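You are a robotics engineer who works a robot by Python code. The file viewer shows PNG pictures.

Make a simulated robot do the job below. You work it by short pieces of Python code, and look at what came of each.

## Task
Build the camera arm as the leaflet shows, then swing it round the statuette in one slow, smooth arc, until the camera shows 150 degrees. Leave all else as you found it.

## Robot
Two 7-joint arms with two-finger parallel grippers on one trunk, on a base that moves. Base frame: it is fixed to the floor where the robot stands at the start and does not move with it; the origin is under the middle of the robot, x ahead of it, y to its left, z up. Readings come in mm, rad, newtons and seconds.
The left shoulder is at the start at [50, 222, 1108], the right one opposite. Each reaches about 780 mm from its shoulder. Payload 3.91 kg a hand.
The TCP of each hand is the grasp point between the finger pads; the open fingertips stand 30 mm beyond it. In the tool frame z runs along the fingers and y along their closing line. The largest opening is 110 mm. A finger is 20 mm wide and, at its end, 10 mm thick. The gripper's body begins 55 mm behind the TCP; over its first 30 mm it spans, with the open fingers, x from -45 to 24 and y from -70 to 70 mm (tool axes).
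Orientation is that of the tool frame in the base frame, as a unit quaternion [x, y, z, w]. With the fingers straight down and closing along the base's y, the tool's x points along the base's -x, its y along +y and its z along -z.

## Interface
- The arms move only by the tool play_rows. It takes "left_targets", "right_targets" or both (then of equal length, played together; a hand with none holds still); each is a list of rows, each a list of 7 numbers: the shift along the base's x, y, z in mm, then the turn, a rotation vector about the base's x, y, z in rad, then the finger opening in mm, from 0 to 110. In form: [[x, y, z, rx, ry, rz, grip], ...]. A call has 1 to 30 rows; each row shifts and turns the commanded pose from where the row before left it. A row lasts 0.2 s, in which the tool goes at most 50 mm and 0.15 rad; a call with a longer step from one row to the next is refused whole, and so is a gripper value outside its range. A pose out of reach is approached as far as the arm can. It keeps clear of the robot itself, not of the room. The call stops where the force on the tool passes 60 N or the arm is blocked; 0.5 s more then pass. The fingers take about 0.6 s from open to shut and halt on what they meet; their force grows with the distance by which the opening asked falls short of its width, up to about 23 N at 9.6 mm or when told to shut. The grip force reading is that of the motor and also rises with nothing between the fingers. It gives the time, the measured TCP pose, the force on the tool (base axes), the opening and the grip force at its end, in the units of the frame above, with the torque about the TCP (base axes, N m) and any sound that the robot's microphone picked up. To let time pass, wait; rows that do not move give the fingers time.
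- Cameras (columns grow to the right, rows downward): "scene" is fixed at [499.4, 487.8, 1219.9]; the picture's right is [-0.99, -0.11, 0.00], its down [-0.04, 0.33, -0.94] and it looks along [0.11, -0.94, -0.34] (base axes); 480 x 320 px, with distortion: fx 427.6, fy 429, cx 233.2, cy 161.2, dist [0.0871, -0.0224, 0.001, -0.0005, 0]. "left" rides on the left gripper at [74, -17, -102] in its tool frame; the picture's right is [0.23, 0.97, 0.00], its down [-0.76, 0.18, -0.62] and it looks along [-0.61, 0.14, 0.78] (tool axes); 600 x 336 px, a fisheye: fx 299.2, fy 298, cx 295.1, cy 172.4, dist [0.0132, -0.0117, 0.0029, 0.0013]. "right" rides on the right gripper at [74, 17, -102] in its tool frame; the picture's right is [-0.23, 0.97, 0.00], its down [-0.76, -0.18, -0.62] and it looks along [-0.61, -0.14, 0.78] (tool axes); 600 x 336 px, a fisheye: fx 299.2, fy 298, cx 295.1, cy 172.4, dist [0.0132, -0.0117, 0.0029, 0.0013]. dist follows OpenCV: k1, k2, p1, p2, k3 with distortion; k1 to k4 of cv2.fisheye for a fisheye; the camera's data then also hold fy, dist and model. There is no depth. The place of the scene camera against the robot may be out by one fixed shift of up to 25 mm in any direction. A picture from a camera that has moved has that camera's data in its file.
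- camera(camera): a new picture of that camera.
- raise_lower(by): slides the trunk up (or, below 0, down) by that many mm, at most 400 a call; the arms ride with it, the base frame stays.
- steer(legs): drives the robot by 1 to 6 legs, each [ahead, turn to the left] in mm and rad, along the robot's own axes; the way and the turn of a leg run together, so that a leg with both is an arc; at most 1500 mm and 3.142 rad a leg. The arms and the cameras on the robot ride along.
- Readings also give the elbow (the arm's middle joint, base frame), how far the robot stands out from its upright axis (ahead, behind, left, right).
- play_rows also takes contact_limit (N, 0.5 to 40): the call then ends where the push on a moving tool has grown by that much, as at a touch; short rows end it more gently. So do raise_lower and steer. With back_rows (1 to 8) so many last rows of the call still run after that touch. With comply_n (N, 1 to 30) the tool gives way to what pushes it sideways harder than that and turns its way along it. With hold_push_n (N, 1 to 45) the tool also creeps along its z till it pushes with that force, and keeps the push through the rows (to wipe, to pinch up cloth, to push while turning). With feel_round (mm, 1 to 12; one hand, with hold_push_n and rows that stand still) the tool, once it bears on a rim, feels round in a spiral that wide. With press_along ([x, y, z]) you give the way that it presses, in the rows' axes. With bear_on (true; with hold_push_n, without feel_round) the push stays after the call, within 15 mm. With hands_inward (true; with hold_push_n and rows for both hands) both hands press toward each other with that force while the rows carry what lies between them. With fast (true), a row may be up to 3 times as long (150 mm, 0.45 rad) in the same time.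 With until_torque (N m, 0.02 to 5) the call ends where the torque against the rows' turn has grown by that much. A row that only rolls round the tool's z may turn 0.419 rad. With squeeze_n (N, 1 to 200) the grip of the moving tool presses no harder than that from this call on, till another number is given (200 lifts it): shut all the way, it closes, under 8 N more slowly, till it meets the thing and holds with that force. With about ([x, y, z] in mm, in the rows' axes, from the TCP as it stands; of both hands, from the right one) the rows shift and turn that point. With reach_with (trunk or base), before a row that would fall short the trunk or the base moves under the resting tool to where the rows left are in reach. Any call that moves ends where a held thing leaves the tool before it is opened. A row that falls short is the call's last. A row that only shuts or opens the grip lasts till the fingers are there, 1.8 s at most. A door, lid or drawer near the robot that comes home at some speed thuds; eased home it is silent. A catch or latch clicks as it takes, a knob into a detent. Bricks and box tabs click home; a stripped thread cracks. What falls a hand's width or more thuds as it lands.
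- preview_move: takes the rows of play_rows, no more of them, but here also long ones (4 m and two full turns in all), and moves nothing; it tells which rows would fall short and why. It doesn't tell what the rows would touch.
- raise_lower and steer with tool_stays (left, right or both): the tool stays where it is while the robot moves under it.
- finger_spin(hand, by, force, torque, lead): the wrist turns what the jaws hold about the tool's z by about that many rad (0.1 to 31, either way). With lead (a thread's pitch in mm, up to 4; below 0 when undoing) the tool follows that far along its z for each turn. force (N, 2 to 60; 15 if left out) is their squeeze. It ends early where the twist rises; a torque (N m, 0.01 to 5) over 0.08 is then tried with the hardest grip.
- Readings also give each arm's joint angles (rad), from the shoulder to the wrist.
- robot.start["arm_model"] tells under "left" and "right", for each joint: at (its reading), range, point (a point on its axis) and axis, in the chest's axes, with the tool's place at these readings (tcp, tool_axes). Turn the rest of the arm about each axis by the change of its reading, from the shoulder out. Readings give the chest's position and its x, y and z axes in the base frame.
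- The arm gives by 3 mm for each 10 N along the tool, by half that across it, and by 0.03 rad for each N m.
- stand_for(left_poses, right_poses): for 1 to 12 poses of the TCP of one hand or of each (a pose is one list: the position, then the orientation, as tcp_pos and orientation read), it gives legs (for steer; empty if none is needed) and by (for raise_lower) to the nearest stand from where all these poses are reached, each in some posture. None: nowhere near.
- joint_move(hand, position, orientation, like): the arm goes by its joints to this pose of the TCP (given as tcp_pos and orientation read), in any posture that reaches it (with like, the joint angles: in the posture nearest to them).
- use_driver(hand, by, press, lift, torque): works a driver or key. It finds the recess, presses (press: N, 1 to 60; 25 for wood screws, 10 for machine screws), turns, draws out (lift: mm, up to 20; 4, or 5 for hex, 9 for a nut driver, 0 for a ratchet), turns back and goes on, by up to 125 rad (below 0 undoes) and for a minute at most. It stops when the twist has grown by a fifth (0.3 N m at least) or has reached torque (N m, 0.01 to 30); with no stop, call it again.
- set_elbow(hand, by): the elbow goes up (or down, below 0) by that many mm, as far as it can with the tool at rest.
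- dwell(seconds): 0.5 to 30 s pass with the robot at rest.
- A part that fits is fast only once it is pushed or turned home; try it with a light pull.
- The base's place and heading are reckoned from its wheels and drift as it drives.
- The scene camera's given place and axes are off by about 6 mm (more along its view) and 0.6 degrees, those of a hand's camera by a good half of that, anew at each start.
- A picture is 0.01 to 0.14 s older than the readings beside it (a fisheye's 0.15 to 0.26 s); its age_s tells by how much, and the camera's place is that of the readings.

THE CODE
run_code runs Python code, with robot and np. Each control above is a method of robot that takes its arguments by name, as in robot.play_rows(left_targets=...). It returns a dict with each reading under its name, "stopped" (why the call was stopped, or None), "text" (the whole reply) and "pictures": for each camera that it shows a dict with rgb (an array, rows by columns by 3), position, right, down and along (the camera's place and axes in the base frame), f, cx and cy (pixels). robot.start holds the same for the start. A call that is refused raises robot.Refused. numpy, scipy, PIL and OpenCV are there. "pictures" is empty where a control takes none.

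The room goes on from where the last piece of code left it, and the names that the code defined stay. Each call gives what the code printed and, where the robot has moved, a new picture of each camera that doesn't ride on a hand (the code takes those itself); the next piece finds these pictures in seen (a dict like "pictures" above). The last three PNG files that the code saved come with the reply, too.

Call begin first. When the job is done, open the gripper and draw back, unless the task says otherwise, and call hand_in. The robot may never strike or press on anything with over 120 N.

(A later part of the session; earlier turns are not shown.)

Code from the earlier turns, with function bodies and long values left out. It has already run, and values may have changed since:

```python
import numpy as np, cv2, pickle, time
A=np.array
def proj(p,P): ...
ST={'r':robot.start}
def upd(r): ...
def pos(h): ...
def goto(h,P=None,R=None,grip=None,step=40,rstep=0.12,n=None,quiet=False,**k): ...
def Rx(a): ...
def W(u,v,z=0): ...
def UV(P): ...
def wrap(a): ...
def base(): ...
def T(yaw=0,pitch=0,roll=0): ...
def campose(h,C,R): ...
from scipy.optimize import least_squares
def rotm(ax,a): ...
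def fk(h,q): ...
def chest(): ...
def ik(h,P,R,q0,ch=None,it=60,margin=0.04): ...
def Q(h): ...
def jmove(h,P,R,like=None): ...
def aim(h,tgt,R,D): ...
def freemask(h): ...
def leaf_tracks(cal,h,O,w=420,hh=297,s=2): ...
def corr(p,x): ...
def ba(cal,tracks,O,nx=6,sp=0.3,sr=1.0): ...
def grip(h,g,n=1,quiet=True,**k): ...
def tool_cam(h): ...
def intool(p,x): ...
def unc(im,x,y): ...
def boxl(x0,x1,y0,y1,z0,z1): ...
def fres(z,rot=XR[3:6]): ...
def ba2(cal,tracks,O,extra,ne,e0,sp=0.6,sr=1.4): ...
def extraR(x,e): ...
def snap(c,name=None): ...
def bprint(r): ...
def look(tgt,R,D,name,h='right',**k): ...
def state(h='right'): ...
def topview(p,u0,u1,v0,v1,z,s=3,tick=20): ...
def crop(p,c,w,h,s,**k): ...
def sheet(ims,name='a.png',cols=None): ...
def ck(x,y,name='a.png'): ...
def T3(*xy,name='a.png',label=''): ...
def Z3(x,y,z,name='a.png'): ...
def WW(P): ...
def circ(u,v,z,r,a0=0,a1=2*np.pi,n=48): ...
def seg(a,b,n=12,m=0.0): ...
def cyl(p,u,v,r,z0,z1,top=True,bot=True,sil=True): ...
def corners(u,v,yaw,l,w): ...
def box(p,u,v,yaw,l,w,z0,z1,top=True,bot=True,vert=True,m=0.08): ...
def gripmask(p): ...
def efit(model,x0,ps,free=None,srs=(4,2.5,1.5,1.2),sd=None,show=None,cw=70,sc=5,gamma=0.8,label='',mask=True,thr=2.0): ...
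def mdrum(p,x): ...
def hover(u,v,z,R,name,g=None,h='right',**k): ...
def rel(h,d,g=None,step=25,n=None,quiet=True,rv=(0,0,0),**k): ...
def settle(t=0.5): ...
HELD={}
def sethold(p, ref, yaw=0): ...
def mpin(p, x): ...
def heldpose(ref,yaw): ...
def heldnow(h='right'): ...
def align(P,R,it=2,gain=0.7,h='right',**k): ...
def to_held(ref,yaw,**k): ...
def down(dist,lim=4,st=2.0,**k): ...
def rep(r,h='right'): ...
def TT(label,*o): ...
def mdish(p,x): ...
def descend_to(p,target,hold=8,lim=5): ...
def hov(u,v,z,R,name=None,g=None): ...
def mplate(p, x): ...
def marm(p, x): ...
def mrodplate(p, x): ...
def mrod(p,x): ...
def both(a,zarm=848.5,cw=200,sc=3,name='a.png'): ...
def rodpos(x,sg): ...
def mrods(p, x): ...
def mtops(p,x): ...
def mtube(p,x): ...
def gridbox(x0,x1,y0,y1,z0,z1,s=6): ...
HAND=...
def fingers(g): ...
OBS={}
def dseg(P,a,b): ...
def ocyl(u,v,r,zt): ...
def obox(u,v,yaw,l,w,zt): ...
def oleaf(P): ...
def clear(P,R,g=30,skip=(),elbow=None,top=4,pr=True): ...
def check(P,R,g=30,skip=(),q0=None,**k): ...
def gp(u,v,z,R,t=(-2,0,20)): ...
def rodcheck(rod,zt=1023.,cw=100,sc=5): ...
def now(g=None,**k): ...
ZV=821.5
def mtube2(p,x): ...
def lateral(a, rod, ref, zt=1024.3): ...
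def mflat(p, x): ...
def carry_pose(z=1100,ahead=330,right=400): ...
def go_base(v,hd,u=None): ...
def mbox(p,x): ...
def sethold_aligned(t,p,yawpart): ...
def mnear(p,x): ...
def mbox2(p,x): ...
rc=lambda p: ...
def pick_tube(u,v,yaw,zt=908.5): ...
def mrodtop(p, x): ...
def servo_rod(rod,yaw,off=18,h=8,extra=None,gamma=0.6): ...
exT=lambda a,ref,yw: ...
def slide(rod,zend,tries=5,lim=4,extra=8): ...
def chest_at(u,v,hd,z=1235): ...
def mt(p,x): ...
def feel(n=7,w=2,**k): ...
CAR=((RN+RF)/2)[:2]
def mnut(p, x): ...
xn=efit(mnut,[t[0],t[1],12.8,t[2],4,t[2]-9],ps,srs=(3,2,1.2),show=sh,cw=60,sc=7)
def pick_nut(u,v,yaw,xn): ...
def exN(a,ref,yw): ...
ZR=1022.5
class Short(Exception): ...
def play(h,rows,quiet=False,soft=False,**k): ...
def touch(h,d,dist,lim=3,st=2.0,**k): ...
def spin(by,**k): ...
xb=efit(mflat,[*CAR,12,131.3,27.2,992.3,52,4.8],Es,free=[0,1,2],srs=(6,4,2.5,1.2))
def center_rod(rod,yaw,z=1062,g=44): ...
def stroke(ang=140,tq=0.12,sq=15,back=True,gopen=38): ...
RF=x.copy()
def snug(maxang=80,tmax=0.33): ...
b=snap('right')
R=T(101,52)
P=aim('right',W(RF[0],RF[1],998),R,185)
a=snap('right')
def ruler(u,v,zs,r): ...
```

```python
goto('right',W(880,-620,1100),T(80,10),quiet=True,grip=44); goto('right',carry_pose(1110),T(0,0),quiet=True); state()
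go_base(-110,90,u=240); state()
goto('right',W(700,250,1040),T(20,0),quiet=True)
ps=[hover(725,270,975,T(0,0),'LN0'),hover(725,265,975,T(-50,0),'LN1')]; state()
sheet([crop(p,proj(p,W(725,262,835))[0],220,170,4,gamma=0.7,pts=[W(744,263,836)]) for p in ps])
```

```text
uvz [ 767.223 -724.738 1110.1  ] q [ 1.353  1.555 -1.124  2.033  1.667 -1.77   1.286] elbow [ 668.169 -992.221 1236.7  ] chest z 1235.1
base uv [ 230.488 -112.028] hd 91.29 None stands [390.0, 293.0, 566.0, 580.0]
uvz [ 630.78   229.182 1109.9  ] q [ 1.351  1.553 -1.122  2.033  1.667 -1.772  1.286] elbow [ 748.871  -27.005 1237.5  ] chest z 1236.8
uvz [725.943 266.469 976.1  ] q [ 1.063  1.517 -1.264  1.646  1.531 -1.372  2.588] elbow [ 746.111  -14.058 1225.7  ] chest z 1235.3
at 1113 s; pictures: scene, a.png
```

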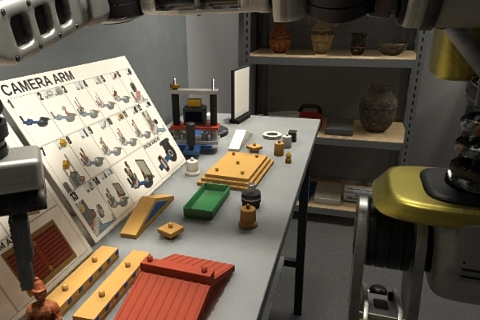

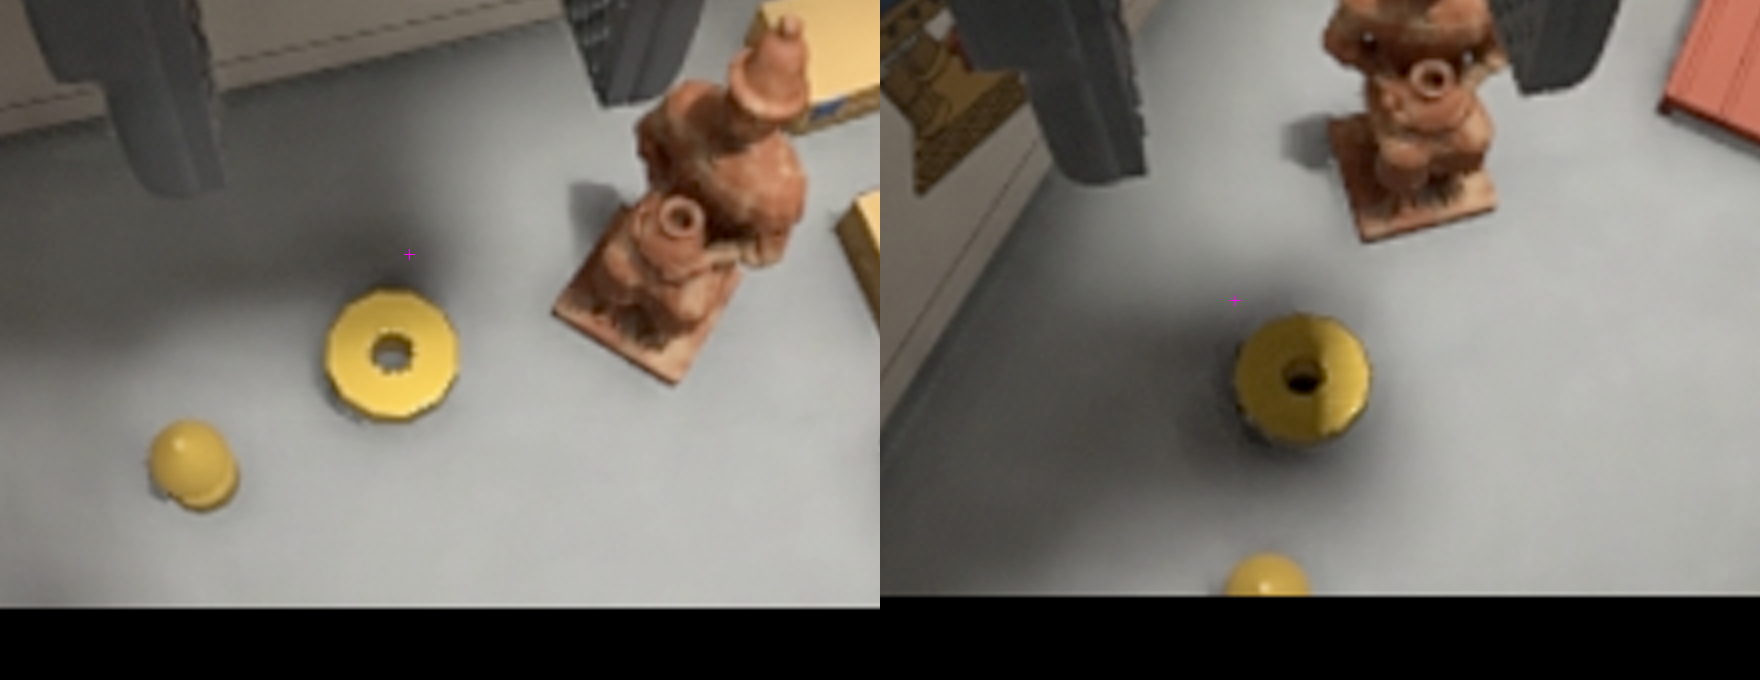

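```python
t=T3((392,352),(1303,377),label='nut'); T3((682,216),(1432,78),label='jar mouth'); T3((555,313),(1365,240),label='base corner'); T3((677,383),(1495,208),label='base corner')
sheet([crop(p,proj(p,W(731,197,900))[0],120,150,4,gamma=0.7) for p in ps],'b.png')
st=Z3(788,25,923); print('top',st); fin=Z3(190,455,845); print('finial',fin)
OBS0=dict(OBS)
def oleaf2(P): return np.maximum((P[:,0]-800)*-0.866+(P[:,2]-828)*0.5,0)
OBS.clear(); OBS.update(table=OBS0['table'],leaf=oleaf2,stat=ocyl(st[0],st[1],9,924),stat2=ocyl(st[0]-4,st[1]+4,24,895),fin=ocyl(fin[0],fin[1],9,850),lamp=ocyl(652,305,22,852))
for y in (60,80,100,-60,-80): print(y,end=' '); clear(W(t[0],t[1],854),T(y,0),42,skip=('table',))
```

```text
nut [723.854 271.364 835.469] err 0.2
jar mouth [723.918 217.503 875.028] err 0.0
base corner [727.646 234.095 824.422] err 0.3
base corner [704.966 213.102 823.322] err 0.1
top [732.203 207.164 923.   ]
finial [707.966 314.408 845.   ]
60 [(10.8, 'fin', 'fingers'), (14.1, 'stat2', 'body'), (15.2, 'stat', 'body2'), (21.1, 'lamp', 'fingers')]
80 [(17.5, 'stat2', 'body'), (19.7, 'stat', 'body2'), (20.1, 'lamp', 'fingers'), (20.7, 'fin', 'fingers')]
100 [(18.5, 'stat2', 'body'), (21.8, 'stat', 'body2'), (24.0, 'lamp', 'fingers'), (28.4, 'fin', 'fingers')]
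-60 [(6.0, 'stat', 'body'), (14.0, 'stat2', 'body'), (28.6, 'fin', 'fingers'), (33.9, 'lamp', 'fingers')]
-80 [(10.7, 'stat', 'body'), (14.0, 'stat2', 'body'), (24.0, 'lamp', 'fingers'), (28.4, 'fin', 'fingers')]
at 1113 s; pictures: b.png
```

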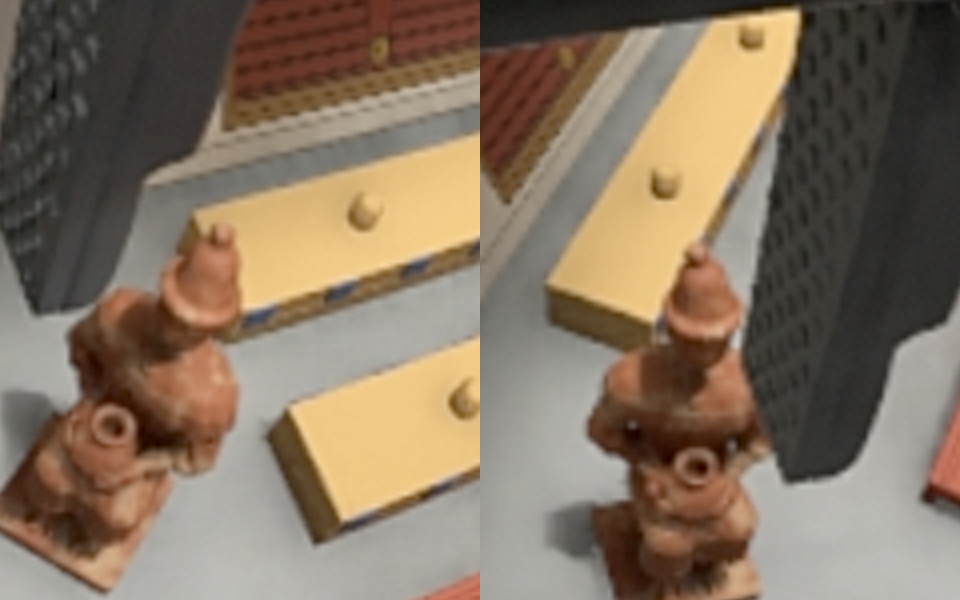

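```python
T3((221,232),(697,252),name='b.png',label='statue top')
goto('right',W(724,271,985),T(25,0),quiet=True,grip=42); goto('right',W(724,271,985),T(100,0),quiet=True)
pick_nut(t[0],t[1],100,xn)
```

```text
statue top [733.089 206.156 921.634] err 0.0
 [724.78 271.08  13.47 835.48   4.05 826.16] med 0.34
corr [  0.21   -0.678 -29.849]
at [724.713 270.339 856.2  ] tz [-0.001 -0.001 -1.   ] F [0.0, 0.9, -0.1]
right pos [754.4 170.9 856.1] z [-0.001 -0.001 -1.   ] y [-0.999 -0.042  0.001] F [0.4, -0.5, -0.4] T [-0.01, -0.02, 0.02] gap 26.7 gf 22.7
  > right joints allow a turn about the tool's z of: [2.967, -2.967]
 [725.26 270.38  13.47 835.48   4.05 826.16] med 0.35
held at [-0.5   -0.226 33.907] tilt [ 0.004  0.002 -1.   ]
 [725.01 270.21  13.47 866.39   4.05 857.06] med 0.27
[725.166 270.634 852.404]
held at [-0.107  0.    33.908] tilt [ 0.001  0.002 -1.   ]
at 1127 s; pictures: scene, a.png
```

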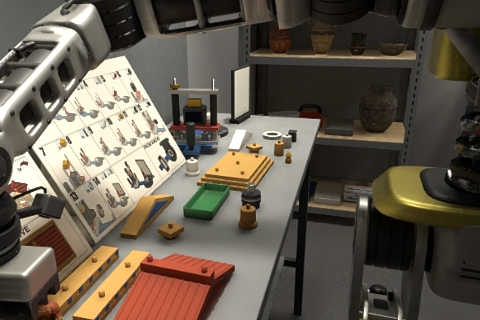

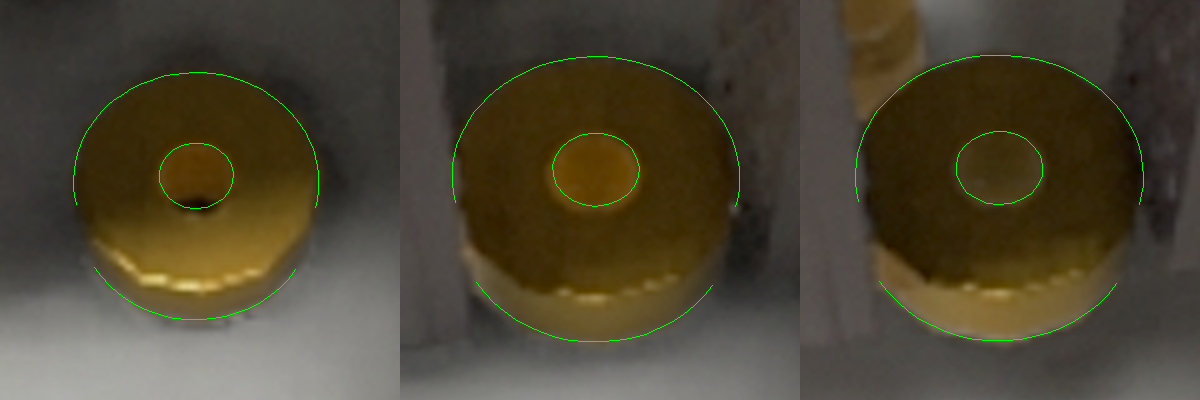

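```python
OBS.clear(); OBS.update(OBS0); SHIFT=np.zeros(3)
def clear(P,R,g=30,skip=(),elbow=None,top=4,pr=True):
    parts=dict(HAND,fingers=fingers(g)); out=[]
    parts={k:UV(R.apply(v)+A(P))-SHIFT for k,v in parts.items()}
    for o,f in OBS.items():
        if o in skip: continue
        c=[(float(f(v).min()),k) for k,v in parts.items()]
        if elbow is not None:
            w=UV(R.apply([0,0,-190])+A(P)); c.append((float(f(np.linspace(w,elbow,30)-SHIFT).min())-48,'forearm'))
        d,k=min(c); out.append((round(d,1),o,k))
    out.sort()
    if pr: print(out[:top])
    return out
rel('right',[0,0,130],step=25); goto('right',carry_pose(1110),T(90,0),quiet=True)
go_base(-682,46,u=243); state()
goto('right',W(820,-560,1110),T(90,0),quiet=True)
Es=[hover(840,-525,1085,T(101,0),'E11'),hover(850,-577,1085,T(-70,0),'E12')]; state()
sheet([crop(p,proj(p,W(*CAR,1000))[0],280,140,3,gamma=0.7,lines=mflat(p,xb)) for p in Es])
```

```text
base uv [ 241.359 -687.258] hd 45.86 None stands [376.0, 293.0, 567.0, 580.0]
uvz [ 759.027 -723.827 1109.8  ] q [ 1.115  1.552 -0.888  2.061  1.665 -1.773  0.536] elbow [ 667.322 -991.932 1238.1  ] chest z 1235.0
uvz [ 852.395 -576.993 1085.7  ] q [ 1.307  0.934 -1.021  1.403  1.347 -1.871  2.421] elbow [ 731.6   -829.959 1195.8  ] chest z 1234.2
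at 1146 s; pictures: scene, a.png
```

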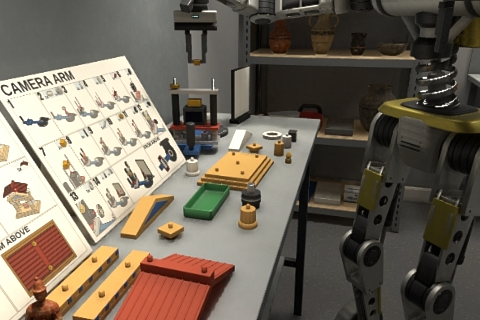

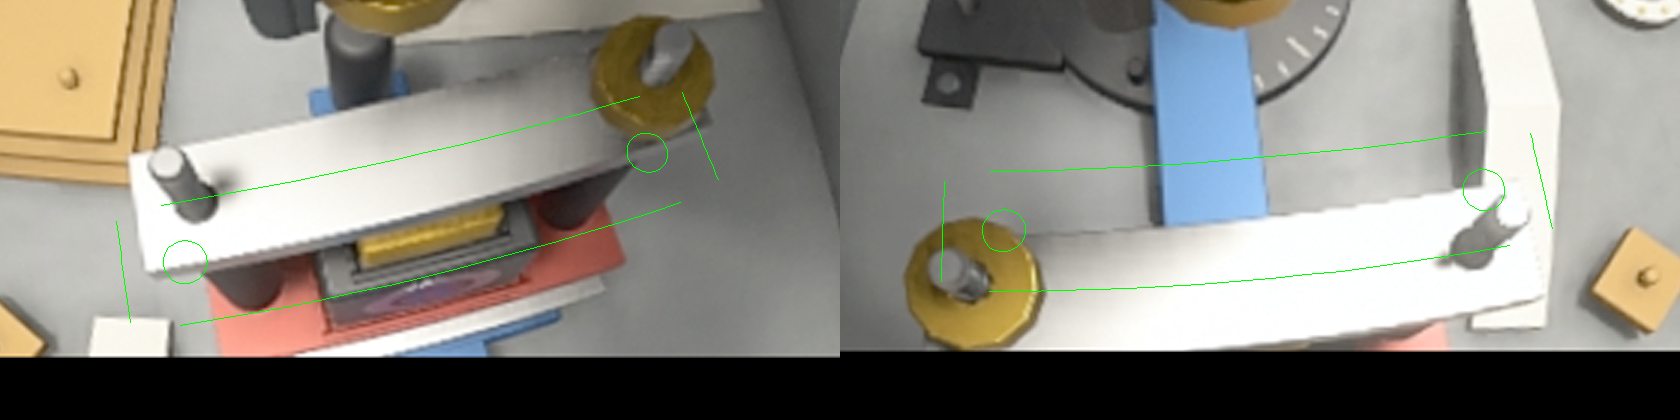

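```python
RN=T3((166,160),(1512,212),label='near'); RF=T3((678,38),(945,267),label='far')
CAR=((RN+RF)/2)[:2]; CY=np.degrees(np.arctan2(RF[1]-RN[1],RF[0]-RN[0])); SHIFT[:2]=CAR-[845,-550.5]; print(CAR,CY,np.linalg.norm(RN-RF),SHIFT)
goto('right',W(RN[0]-10,RN[1]+15,1090),T(40,0),quiet=True)
goto('right',W(RN[0]-10,RN[1]+15,1090),T(130,0),quiet=True)
a,ref,x=servo_rod(RN,130,off=20,h=8,extra=exN); state()
```

```text
near [ 796.922 -546.906 1022.995] err 0.9
far [ 897.699 -524.602 1022.019] err 0.1
[ 847.311 -535.754] 12.479841617037279 103.22100537706574 [ 2.311 14.746  0.   ]
held [ 784.191 -531.417 1030.693] 130.20139464695228 [ 0.004 -0.001]
 [ 795.23 -547.26 1022.5 ] med 0.31
held [ 783.125 -531.502 1031.243] rod [ 795.231 -547.259 1022.5  ] shift [ 12.105 -15.757]
uvz [ 784.174 -531.423 1064.5  ] q [ 1.37   0.883 -1.222  1.576  1.445 -1.766 -0.813] elbow [ 731.547 -808.674 1199.4  ] chest z 1233.8
at 1156 s; pictures: scene, a.png
```

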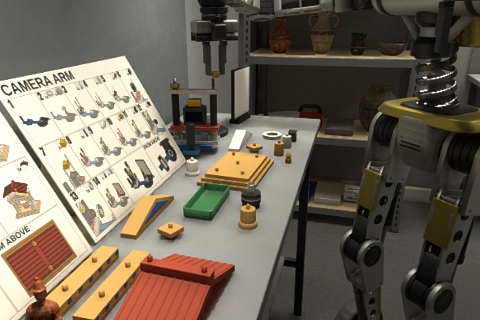

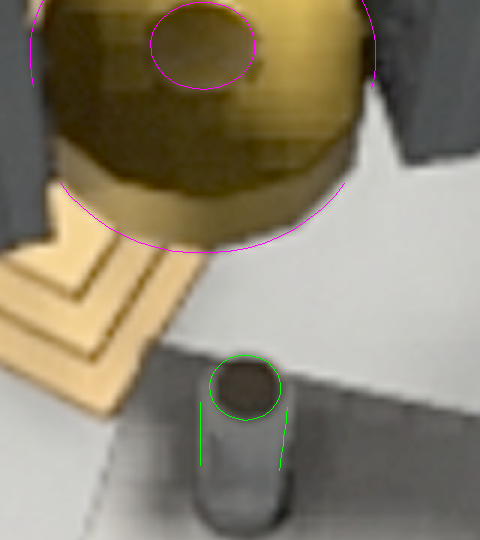

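```python
d=x[:2]-ref[:2]; rel('right',W(d[0],d[1],0),step=6); rep(settle())
r=down(22,3,1.0)
if not r['stopped']: r=down(22,3,1.0)
```

```text
held [ 797.147 -548.132 1030.193] 130.4 [ 0.004 -0.001] tcp z 1064.1 F [ 0.1  0.1 -0.6] T [ 0.    0.   -0.02] gap 26.7 
held [ 796.095 -547.064 1024.893] 130.4 [ 0.004 -0.001] tcp z 1058.8 F [-0.6 -0.4  0.6] T [-0.02 -0.   -0.02] gap 26.7 STOP
  > stopped in row 10 (right hand): the force on the tool changed by as much as was asked
at 1160 s; pictures: scene
```

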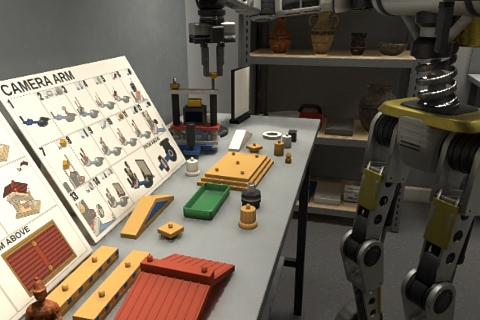

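```python
r=feel(5,2.5); rep(settle())
a=snap('right'); ref,yw=both(a); sheet([crop(a,proj(a,W(*ref))[0]+[0,10],90,110,5,gamma=0.7)])
```

```text
held [ 797.338 -547.299  998.593] 130.4 [ 0.004 -0.001] tcp z 1032.5 F [-0.5 -0.4  0. ] T [0.03 0.02 0.07] gap 26.3 STOP
  > the right tool went since the first touch: [1.8, -1.3, -25.4]
  > stopped in row 3 (right hand): it sank and bears again, or is held from two sides; the commanded pose is now the measured one
held [ 797.437 -547.286  998.593] 130.4 [ 0.004 -0.001] tcp z 1032.5 F [-0.1 -0.  -0.4] T [ 0.04 -0.02  0.  ] gap 26.3
at 1166 s; pictures: scene, a.png
```

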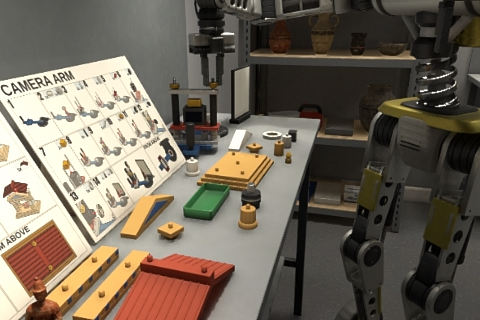

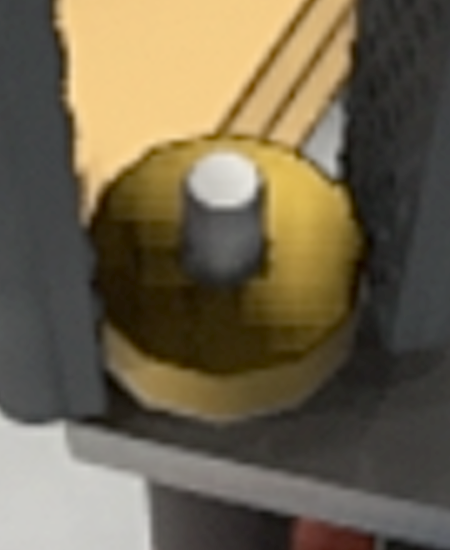

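```python
rel('right',[0,0,-2.5],n=2)
for i in range(14):
    r,dn=stroke(150)
    if r['stopped']: break
    p=UV(pos('right'))
    if p[2]<1024.5: rel('right',[0,0,1.0])
state()
```

```text
held [ 797.403 -546.352  997.293] -19.6 [-0.005 -0.003] tcp z 1031.2 F [-0.6  2.1  2.1] T [-0.    0.02  0.02] gap 25.4 
turned 150.0
held [ 798.646 -547.951  996.293] -19.8 [-0.003 -0.001] tcp z 1030.2 F [-0.6  0.3  0.6] T [-0.02  0.01  0.03] gap 25.6 
turned 150.5
held [ 796.12  -546.927  995.293] -19.7 [-0.005  0.003] tcp z 1029.2 F [-1.2  0.8  0.7] T [0.06 0.01 0.01] gap 26.6 
turned 150.1
held [ 797.345 -547.538  995.693] -20.0 [-0.005 -0.001] tcp z 1029.6 F [-3.8  1.9  0.2] T [0.12 0.04 0.01] gap 27.1 
turned 150.5
held [ 796.706 -545.91   995.793] -20.0 [-0.001 -0.003] tcp z 1029.7 F [-2.7  1.3  1. ] T [-0.01  0.06  0.03] gap 25.5 
turned 150.3
held [ 798.791 -547.528  996.293] -19.8 [-0.003 -0.001] tcp z 1030.2 F [ 0.  -0.1  0.3] T [-0.01  0.02  0.03] gap 25.6 
turned 150.2
held [ 798.467 -548.731  995.292] -19.7 [-0.001  0.001] tcp z 1029.2 F [-0.9  0.6 -0.5] T [ 0.04 -0.01  0.04] gap 25.5 
turned 150.1
held [ 798.289 -549.056  994.794] -19.6 [-0.009 -0.   ] tcp z 1028.7 F [0.9 1.  1.3] T [ 0.01 -0.02 -0.05] gap 26.1 
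turned 150.0
held [ 798.257 -547.193  995.793] -19.6 [-0.007  0.001] tcp z 1029.7 F [-0.3  2.8  0.1] T [0.02 0.05 0.07] gap 27.6 
turned 150.1
held [ 798.548 -548.603  995.593] -19.4 [-0.003 -0.003] tcp z 1029.5 F [0.4 1.4 0. ] T [0.02 0.01 0.09] gap 26.6 STOP
  > stopped in row 15 (right hand): the torque grew by the amount asked; the commanded pose is now the measured one
turned 149.8
uvz [ 798.427 -548.77  1029.5  ] q [ 1.225  0.92  -1.122  1.58   1.365 -1.733  1.735] elbow [ 728.463 -827.659 1175.2  ] chest z 1232.5
at 1245 s; pictures: scene
```

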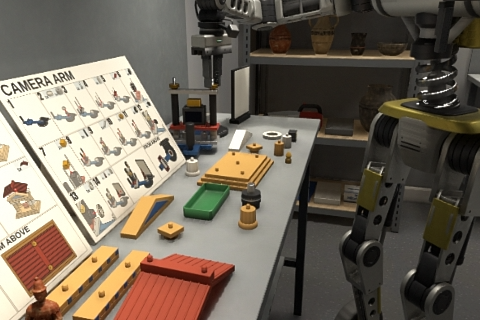

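```python
grip('right',38,3); rel('right',[0,0,-4],rv=[0,0,np.radians(150)],n=8); grip('right',0,4,squeeze_n=200); rep(settle())
r=snug(144,0.30)
```

```text
held [ 798.551 -548.306  991.693] 130.7 [0.005 0.001] tcp z 1025.6 F [-0.5 -0.2  0.3] T [ 0.08 -0.02 -0.03] gap 25.7 
122.8 T [0.01, 0.06, 0.09] F [-0.4, -0.5, 0.3] 25.3 [] None
115.0 T [0.0, -0.03, 0.12] F [2.0, -0.2, 0.0] 25.3 [] None
106.7 T [0.05, 0.02, 0.13] F [-0.6, 2.4, -1.3] 25.3 [] None
98.9 T [-0.04, -0.01, 0.09] F [0.2, 0.3, 0.1] 24.9 [] None
90.8 T [-0.01, 0.02, 0.09] F [-1.1, 1.2, -0.1] 24.9 [] None
82.9 T [0.02, 0.0, 0.14] F [-0.8, 2.2, -1.3] 24.9 [] None
74.7 T [0.06, 0.0, 0.11] F [-0.6, 2.6, -1.0] 24.9 [] None
66.9 T [0.02, 0.01, 0.14] F [-0.8, 1.2, 0.2] 24.9 [] None
58.9 T [0.05, -0.01, 0.16] F [-0.6, 2.5, -0.1] 24.9 [] None
51.2 T [0.1, -0.02, 0.12] F [-0.5, 2.4, -0.2] 24.9 [] None
43.1 T [-0.02, 0.01, 0.21] F [-2.9, 2.9, 0.4] 24.9 [] None
35.2 T [0.04, 0.0, 0.24] F [-2.2, 1.8, -0.3] 24.9 [] None
26.9 T [0.04, 0.0, 0.18] F [-0.2, 2.1, -0.2] 24.9 [] None
19.1 T [0.02, 0.0, 0.22] F [-2.5, 2.8, 0.3] 24.9 [] None
11.4 T [0.01, 0.02, 0.3] F [-2.4, 3.7, 0.5] 24.9 [] None
3.3 T [0.06, 0.04, 0.23] F [-2.6, 2.8, 0.5] 24.9 [] None
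-4.6 T [0.07, 0.0, 0.33] F [-1.5, 2.9, 0.4] 26.1 [] None
at 1266 s; pictures: scene
```

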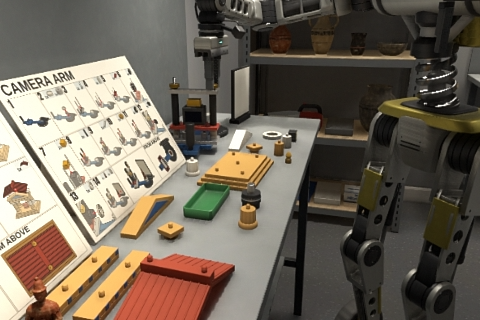

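```python
rel('right',[0,0,0],rv=[0,0,np.radians(3)]); grip('right',44,3); rel('right',[0,0,50],step=10,contact_limit=4)
OBS['nutN']=ocyl(794.3,-561,14,1007)
goto('right',W(790,-600,1085),T(50,10),quiet=True,grip=90)
R=T(85,48); P=aim('right',W(RN[0],RN[1],998),R,195); check(P,R,90)
goto('right',P,R,quiet=True); settle(); a=snap('right'); now()
ims=[crop(a,proj(a,W(RN[0],RN[1],1000))[0],90,90,5,gamma=0.6)]
goto('right',W(770,-650,1100),T(40,0),quiet=True)
b=base(); go_base(UV([b[0],b[1],0])[1],26); now()
goto('right',W(640,-720,1060),T(0,0),quiet=True,grip=60)
ps=[hover(605,-700,975,T(0,0),'La0'),hover(605,-700,975,T(90,0),'La1'),hover(610,-700,975,T(-55,0),'La2')]; state()
sheet(ims+[crop(p,proj(p,W(598,-700,838))[0],112,112,4,gamma=0.7) for p in ps])
```

```text
ik 0.1 [ 0.88  1.61 -1.11  2.01  1.88 -0.56 -0.51] elbow [  659. -1001.  1239.] [(45.3, 'nutN', 'fingers'), (46.9, 'bar', 'fingers'), (48.2, 'rodN', 'fingers'), (62.1, 'tubeN', 'fingers')]
uvz [ 788.2 -603.  1046.4] elbow [  661. -1000.  1238.] [(44.6, 'nutN', 'fingers'), (45.8, 'bar', 'fingers'), (47.6, 'rodN', 'fingers'), (61.3, 'tubeN', 'fingers')]
base uv [ 243.754 -684.815] hd 26.03 None stands [438.0, 293.0, 567.0, 568.0]
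uvz [ 749.  -830.8 1100.9] elbow [  602. -1065.  1205.] [(72.5, 'screen', 'fingers'), (218.5, 'gable', 'fingers'), (223.1, 'wall', 'body'), (224.9, 'dish', 'fingers')]
uvz [ 611.051 -699.636  975.6  ] q [ 0.951  0.885 -1.161  2.251  1.223 -1.733  2.672] elbow [ 635.238 -983.757 1124.2  ] chest z 1236.3
at 1291 s; pictures: scene, a.png
```

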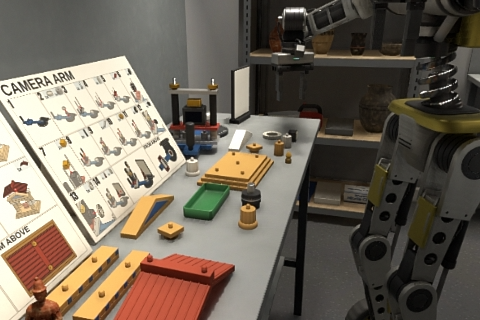

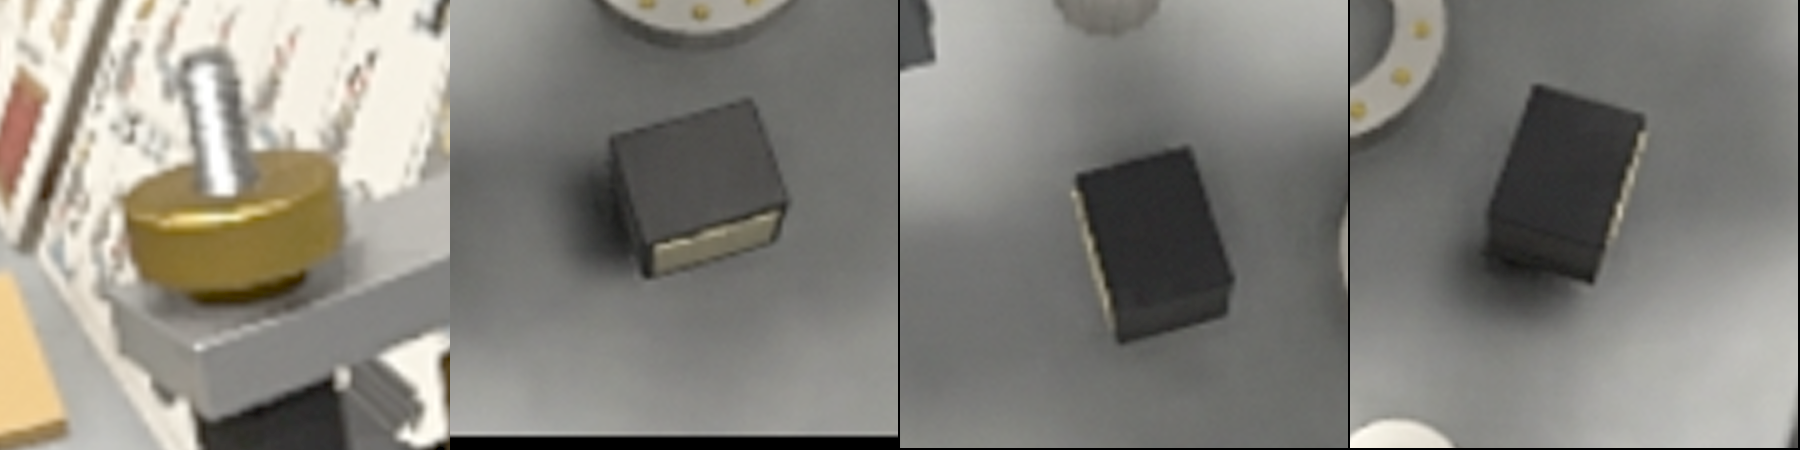

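```python
c=[T3((612,135),(1191,147),(1491,203)),T3((750,99),(1232,277),(1535,86)),T3((788,197),(1114,305),(1644,116)),T3((646,237),(1077,177),(1607,246))]
m=np.mean(c,0); d=(c[0]+c[3]-c[1]-c[2])/2; yw=np.degrees(np.arctan2(d[1],d[0])); print(m,yw,np.linalg.norm(d),np.linalg.norm(c[0]+c[1]-c[2]-c[3])/2)
sh=[]; xl=efit(mbox,[m[0],m[1],yw,32,24,ZV+2,m[2]],ps,free=[0,1,2,3,4,5,6],srs=(3,2,1.2),show=sh,cw=75,sc=6,gamma=0.7)
goto('right',W(605,-760,975),T(20,0),quiet=True); goto('right',W(605,-780,960),T(80,10),quiet=True)
R=T(80,42); P=aim('right',W(xl[0],xl[1],835),R,215); check(P,R,60)
goto('right',P,R,quiet=True); settle(); a=snap('right'); state()
sh.append(crop(a,proj(a,W(xl[0],xl[1],838))[0],75,75,6,gamma=0.6)); sheet(sh)
```

```text
[ 613.096 -692.668  854.082] err 1.1
 [ 614.62  -719.957  852.425] err 0.5
 [ 592.18  -720.963  854.782] err 0.7
 [ 590.56  -693.685  853.524] err 1.3
[ 602.614 -706.818  853.703] 93.29759554604152 27.329437599798602 22.5282801143239
 [ 602.53 -706.88   93.43   28.96   23.35  822.01  851.96] med 0.24
ik 0.1 [ 0.58  1.56 -1.54  2.32  0.54 -0.22  0.32] elbow [  527. -1123.  1220.] [(48.4, 'table', 'fingers'), (72.9, 'cols', 'fingers'), (105.7, 'gable', 'fingers'), (159.5, 'screen', 'body')]
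uvz [ 583.301 -777.254  896.8  ] q [ 0.557  1.559 -1.51   2.323  0.552 -0.22   0.307] elbow [  527.082 -1124.215  1220.6  ] chest z 1238.7
at 1298 s; pictures: scene, a.png
```

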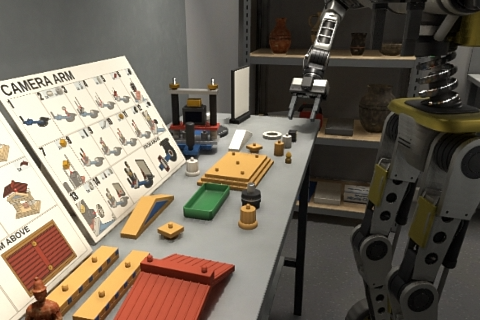

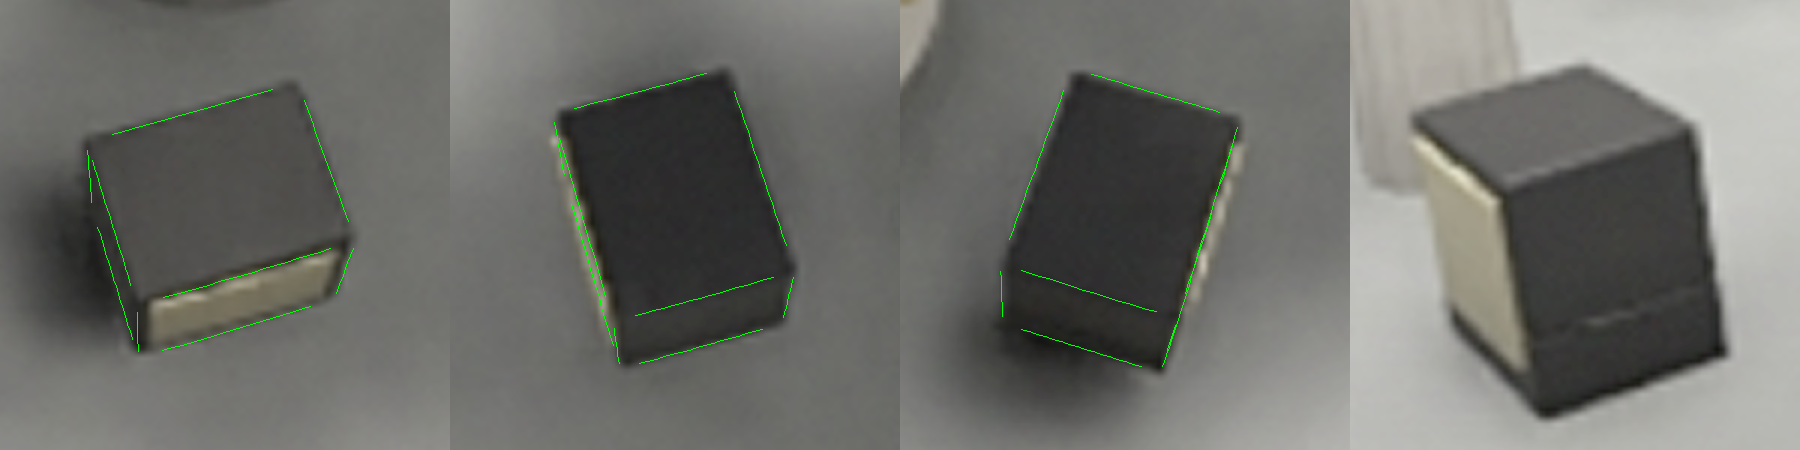

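```python
goto('right',W(595,-760,960),T(70,10),quiet=True,grip=46)
def pick_lamp(u,v,yawface,g=46):
    # hand looks at the yellow face; tool x points out of the face
    ty=yawface-180; R=T(ty,0); a=hov(u,v,905,R,g=g); state(); sh=[]
    x1=efit(mbox,[u,v,ty,22.6,28.4,ZV,853],[a],free=[0,1,2],srs=(4,3,2,1.2),show=sh,cw=90,sc=5,gamma=0.7)
    r=descend_to(a,(x1[0],x1[1],861)); r=grip('right',0,4,quiet=False); settle(); b=snap('right')
    rel('right',[0,0,45],step=10); settle(); c=snap('right')
    t=b['R'].inv().apply(W(x1[0],x1[1],ZV)-b['tcp']); sethold_aligned([t[0],0,t[2]],b,0); ref,yw=both(c); print(t,ref,yw)
    x2=efit(mbox2,[ref[0],ref[1],yw,22.6,28.4,ref[2],ref[2]+31.5],[c],free=[0,1,5,6],srs=(3,2,1.2),sd=[3,3,1,1,1,1,1],show=sh,cw=90,sc=5,gamma=0.6,mask=False); sheet(sh)
    print(c['R'].inv().apply(W(x2[0],x2[1],x2[5])-c['tcp']))
    return c,x2
goto('right',W(603,-707,960),T(3.4,0),quiet=True)
c,x2=pick_lamp(xl[0],xl[1],183.4)
```

```text
uvz [ 602.636 -705.315  906.2  ] q [ 0.833  0.894 -1.297  2.19   1.026 -1.573  1.63 ] elbow [ 619.913 -994.306 1107.5  ] chest z 1239.1
 [ 600.6  -707.41    3.63   22.6    28.4   821.5   853.  ] med 0.27
corr [ -1.576  -0.371 -44.896]
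at [ 601.236 -705.403  861.1  ] tz [-0.002 -0.006 -1.   ] F [0.4, 0.9, 0.1]
right pos [ 501.3 -779.6  861.2] z [-0.002 -0.004 -1.   ] y [ 0.078  0.997 -0.004] F [0.2, -0.3, 1.0] T [-0.03, 0.0, 0.02] gap 29.0 gf 23.5
  > right joints allow a turn about the tool's z of: [2.094, -5.061]
[-0.979  0.189 39.052] [ 601.623 -706.239  867.564] 3.240241951193587
 [ 602.41 -705.41    3.24   22.6    28.4   865.19  897.92] med 0.14
[-1.817  0.794 41.418]
at 1311 s; pictures: scene, a.png
```

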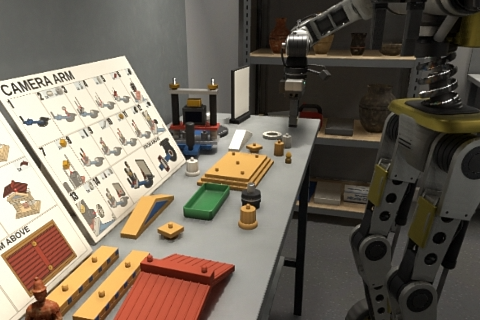

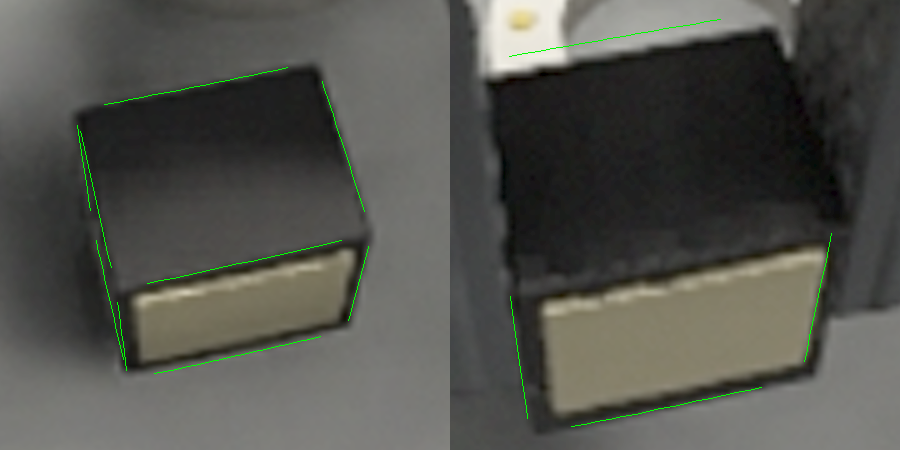

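```python
def lamp_corners(c,cl,name='a.png'):
    ref,yw=both(c); uv=[ck(x,y,name)[1] for x,y in cl]
    def f(x):
        C=corners(x[0],x[1],yw,x[3],x[4]); P=[C[1]+[x[2]],C[2]+[x[2]],C[0]+[x[2]+x[5]],C[3]+[x[2]+x[5]],C[1]+[x[2]+x[5]],C[2]+[x[2]+x[5]]]
        return np.r_[(proj(c,WW(A(P)))-A(uv)).ravel(),(x[2]-ref[2])/1.5]
    s=least_squares(f,[ref[0],ref[1],ref[2],22,30,31]); print(s.x,s.fun.round(1)); t=c['R'].inv().apply(W(*s.x[:3])-c['tcp']); print(t); return t
t=lamp_corners(c,[(532,434),(819,376),(487,80),(779,30),(510,290),(845,228)])
```

```text
[ 601.31  -706.285  867.564   22.316   28.75    28.945] [-1.   0.2  0.8  0.2  2.5 -0.7  0.3  0.  -1.6 -0.2 -0.9  0.5  0. ]
[-0.664 -0.029 39.052]
at 1311 s; pictures: none, as the robot has not moved
```

```python
HELD['t']=A([-0.6,0,39.05])
goto('right',W(610,-700,1000),None,quiet=True); goto('right',W(700,-620,1110),T(60,0),quiet=True)
a=hover(RN[0]+25,RN[1]+35,1100,T(102,0),'E13'); state()
sheet([crop(a,proj(a,W(*CAR,1000))[0],280,140,4,gamma=0.7,lines=mflat(a,[*CAR,CY,131.3,27.2,992.3,52,4.8])[:4])])
```

```text
uvz [ 822.334 -512.136 1100.6  ] q [ 1.607  0.119 -1.396  0.705  1.456 -1.717 -0.744] elbow [ 662.125 -746.011 1253.7  ] chest z 1237.6
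at 1317 s; pictures: scene, a.png
```

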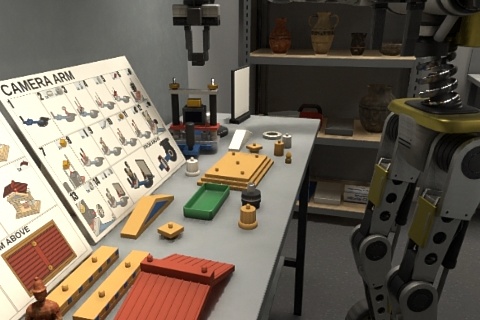

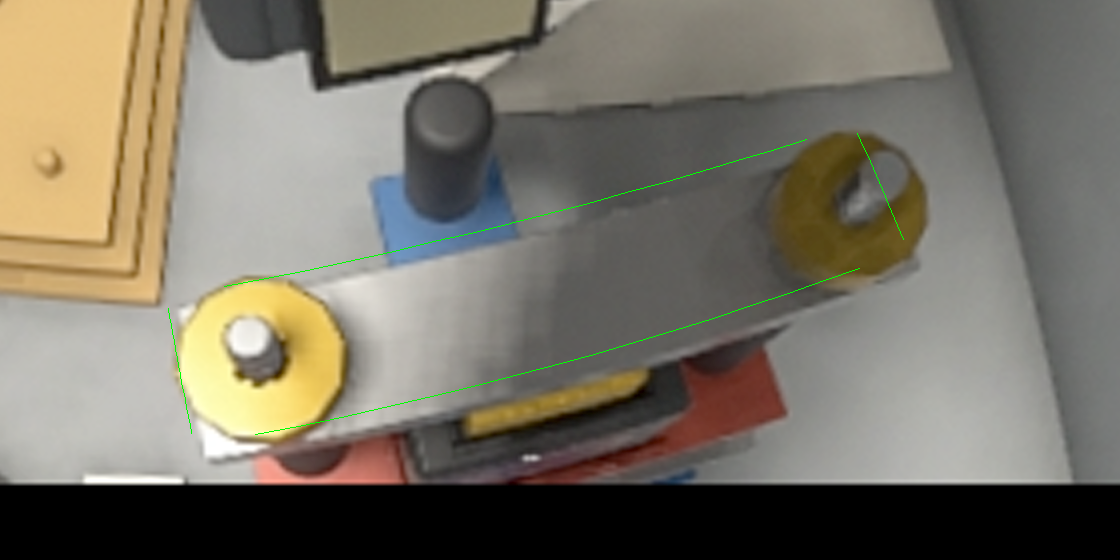

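```python
RN=Z3(249,334,ZR); RF=Z3(887,172,ZR); CAR=((RN+RF)/2)[:2]; CY=np.degrees(np.arctan2(RF[1]-RN[1],RF[0]-RN[0])); print(RN,RF,np.linalg.norm(RN-RF),CY); SHIFT[:2]=CAR-[845,-550.5]
exL=lambda a,ref,yw: mbox2(a,[ref[0],ref[1],yw,22.3,29,ref[2],ref[2]+30])
a,ref,x=servo_rod(RN,CY+90,off=20,h=8,extra=exL); state()
```

```text
[ 798.639 -549.593 1022.5  ] [ 899.679 -528.956 1022.5  ] 103.12611060715776 11.543478774745942
held [ 794.255 -530.068 1029.849] 101.83384486878614 [0.001 0.   ]
 [ 798.51 -549.43 1022.5 ] med 0.15
held [ 795.755 -531.245 1031.121] rod [ 798.511 -549.43  1022.5  ] shift [  2.756 -18.185]
uvz [ 795.514 -531.706 1070.2  ] q [ 1.531  0.284 -1.415  1.054  1.459 -1.674 -0.564] elbow [ 674.894 -793.428 1230.1  ] chest z 1240.0
at 1321 s; pictures: scene, a.png
```

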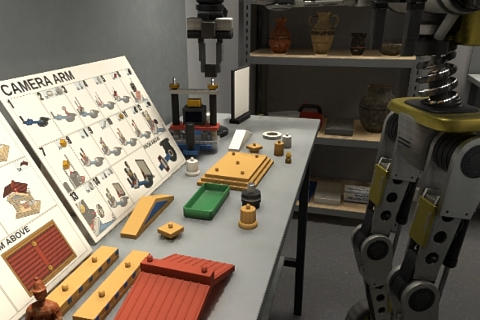

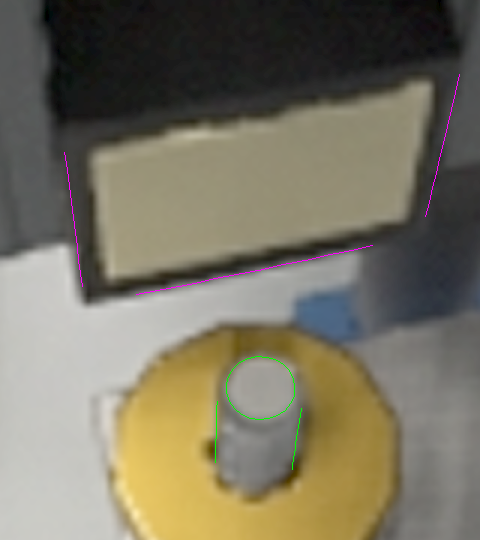

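```python
d=x[:2]-ref[:2]; rel('right',W(d[0],d[1],0),step=6); rep(settle())
r=down(28,3,1.0); rep(settle())
```

```text
held [ 798.01  -547.317 1028.849] 101.8 [-0.002 -0.   ] tcp z 1067.9 F [-0.1 -0.4 -0.2] T [ 0.   -0.01  0.01] gap 29.0 
held [ 797.944 -549.492 1013.349] 101.8 [-0.    -0.001] tcp z 1052.4 F [-0.   0.1  0.7] T [-0.02  0.05  0.01] gap 29.0 STOP
  > heard: snap
  > stopped in row 20 (right hand): the force on the tool changed by as much as was asked
held [ 797.922 -549.304 1013.448] 101.8 [-0.001  0.001] tcp z 1052.5 F [ 1.3 -1.8  1.2] T [-0.02  0.08  0.01] gap 29.0
at 1327 s; pictures: scene
```

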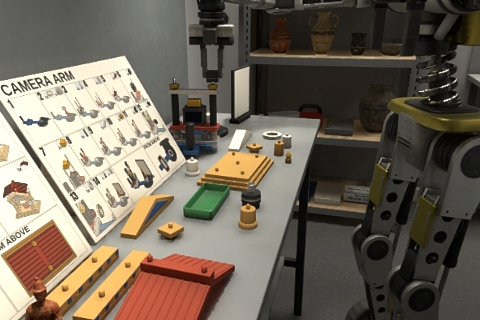

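```python
r=down(6,7,1.0); grip('right',50,3); rel('right',[0,0,55],step=10,contact_limit=4); a=snap('right')
ims=[crop(a,proj(a,W(RN[0],RN[1],1025))[0],140,140,4,gamma=0.7)]
OBS['lampN']=ocyl(794.3,-561,19,1045)
goto('right',W(760,-640,1120),T(60,0),quiet=True); goto('right',carry_pose(1120),T(0,0),quiet=True); state()
go_base(-90,90,u=238); state()
ps=[hover(665,305,990,T(0,0),'Lb0'),hover(660,305,990,T(80,0),'Lb1')]; state()
sheet(ims+[crop(p,proj(p,W(660,305,838))[0],187,187,3,gamma=0.7) for p in ps])
```

```text
held [ 797.832 -549.406 1013.349] 101.8 [-0.    -0.001] tcp z 1052.4 F [ 0.4 -2.1 -0.1] T [-0.05  0.06 -0.04] gap 29.0 STOP
  > stopped in row 5 (right hand): the force on the tool changed by as much as was asked
uvz [ 714.6   -899.767 1120.7  ] q [ 1.44   1.548 -1.176  2.037  1.698 -1.806  0.96 ] elbow [  539.913 -1116.123  1242.8  ] chest z 1237.0
base uv [230.324 -90.657] hd 91.29 None stands [378.0, 293.0, 566.0, 579.0]
uvz [ 619.042  248.08  1120.7  ] q [ 1.438  1.546 -1.176  2.037  1.696 -1.806  0.958] elbow [ 746.748   -4.587 1243.5  ] chest z 1235.9
uvz [660.234 303.903 992.2  ] q [ 1.138  1.422 -1.271  1.752  1.484 -1.454  0.515] elbow [ 738.531   29.317 1216.1  ] chest z 1235.9
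at 1350 s; pictures: scene, a.png
```

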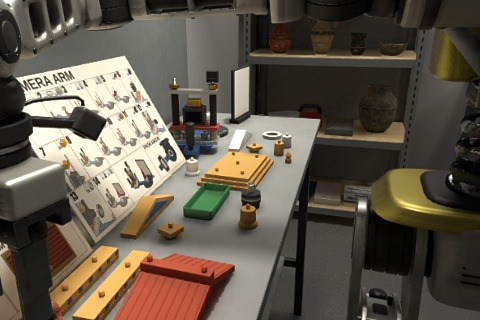

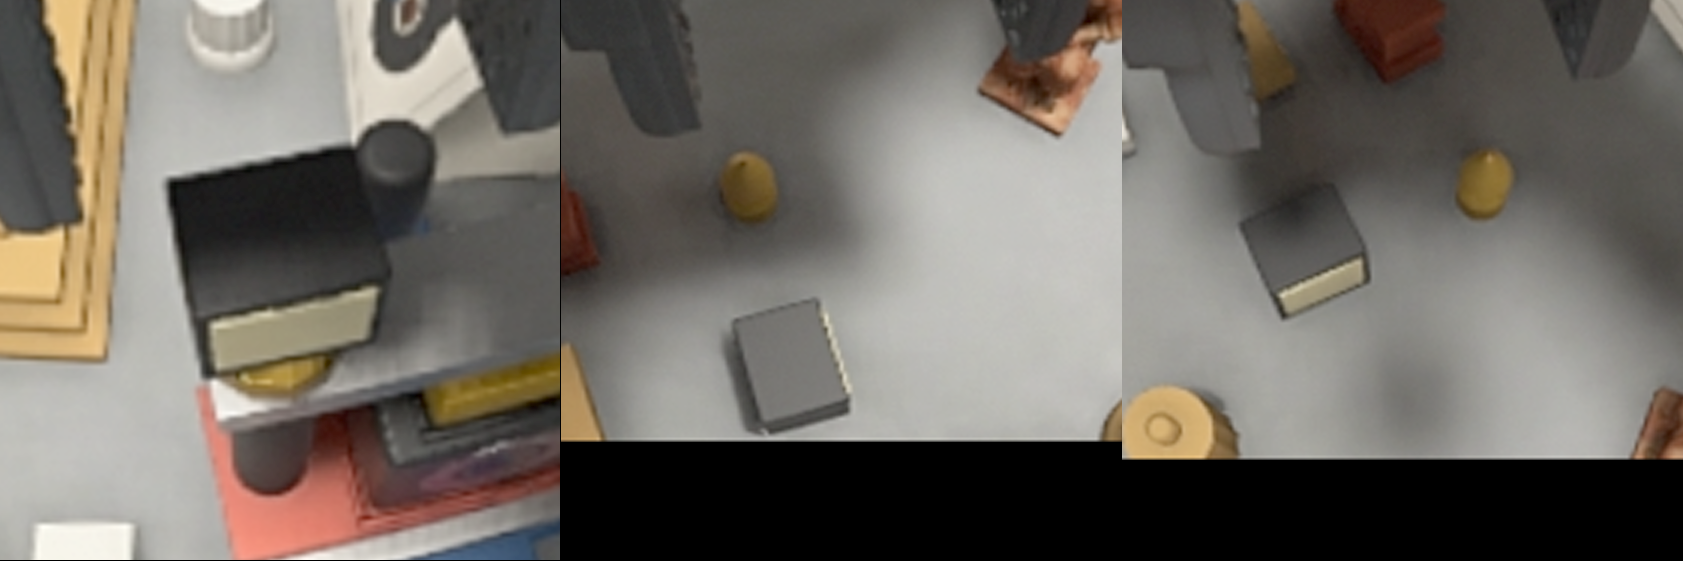

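```python
c=[T3((734,321),(1332,184)),T3((818,299),(1365,249)),T3((848,396),(1274,288)),T3((758,421),(1241,226))]; T3((748,175),(1486,172),label='finial')
m=np.mean(c,0); d=(c[1]+c[2]-c[0]-c[3])/2; yw=np.degrees(np.arctan2(d[1],d[0])); print(m,yw)
xl=efit(mbox,[m[0],m[1],yw+180,22.4,29,ZV,852],ps,free=[0,1,2,6],srs=(3,2,1.2))
c,x2=pick_lamp(xl[0],xl[1],xl[2]+180,g=44)
```

```text
[651.289 335.452 849.722] err 0.3
 [652.223 312.55  852.558] err 0.5
 [625.079 311.001 852.263] err 0.8
 [623.225 334.579 845.59 ] err 0.2
finial [695.003 323.994 843.895] err 0.2
[637.954 323.395 850.033] -86.5658378545036
 [637.35 322.87  94.19  22.4   29.   821.5  853.2 ] med 0.25
uvz [637.732 322.556 905.   ] q [ 1.087  1.272 -1.442  1.625  1.408 -1.244  0.321] elbow [ 721.915   63.398 1190.1  ] chest z 1238.6
 [637.87 321.08  94.14  22.6   28.4  821.5  853.  ] med 0.34
corr [ -0.331  -0.241 -44.468]
at [638.646 321.771 861.9  ] tz [-0.003  0.    -1.   ] F [-0.5, -0.4, 0.3]
right pos [675.9 233.2 861.9] z [-0.003  0.    -1.   ] y [-0.998  0.064  0.003] F [-0.8, 0.2, 0.3] T [-0.02, 0.0, -0.01] gap 29.1 gf 23.0
  > right joints allow a turn about the tool's z of: [2.618, -3.316]
[ 0.302 -0.629 39.659] [637.683 321.811 866.375] 94.07106586559165
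 [636.76 319.18  94.07  22.6   28.4  875.82 901.25] med 0.16
[ 2.865  1.115 30.215]
at 1359 s; pictures: scene, a.png
```

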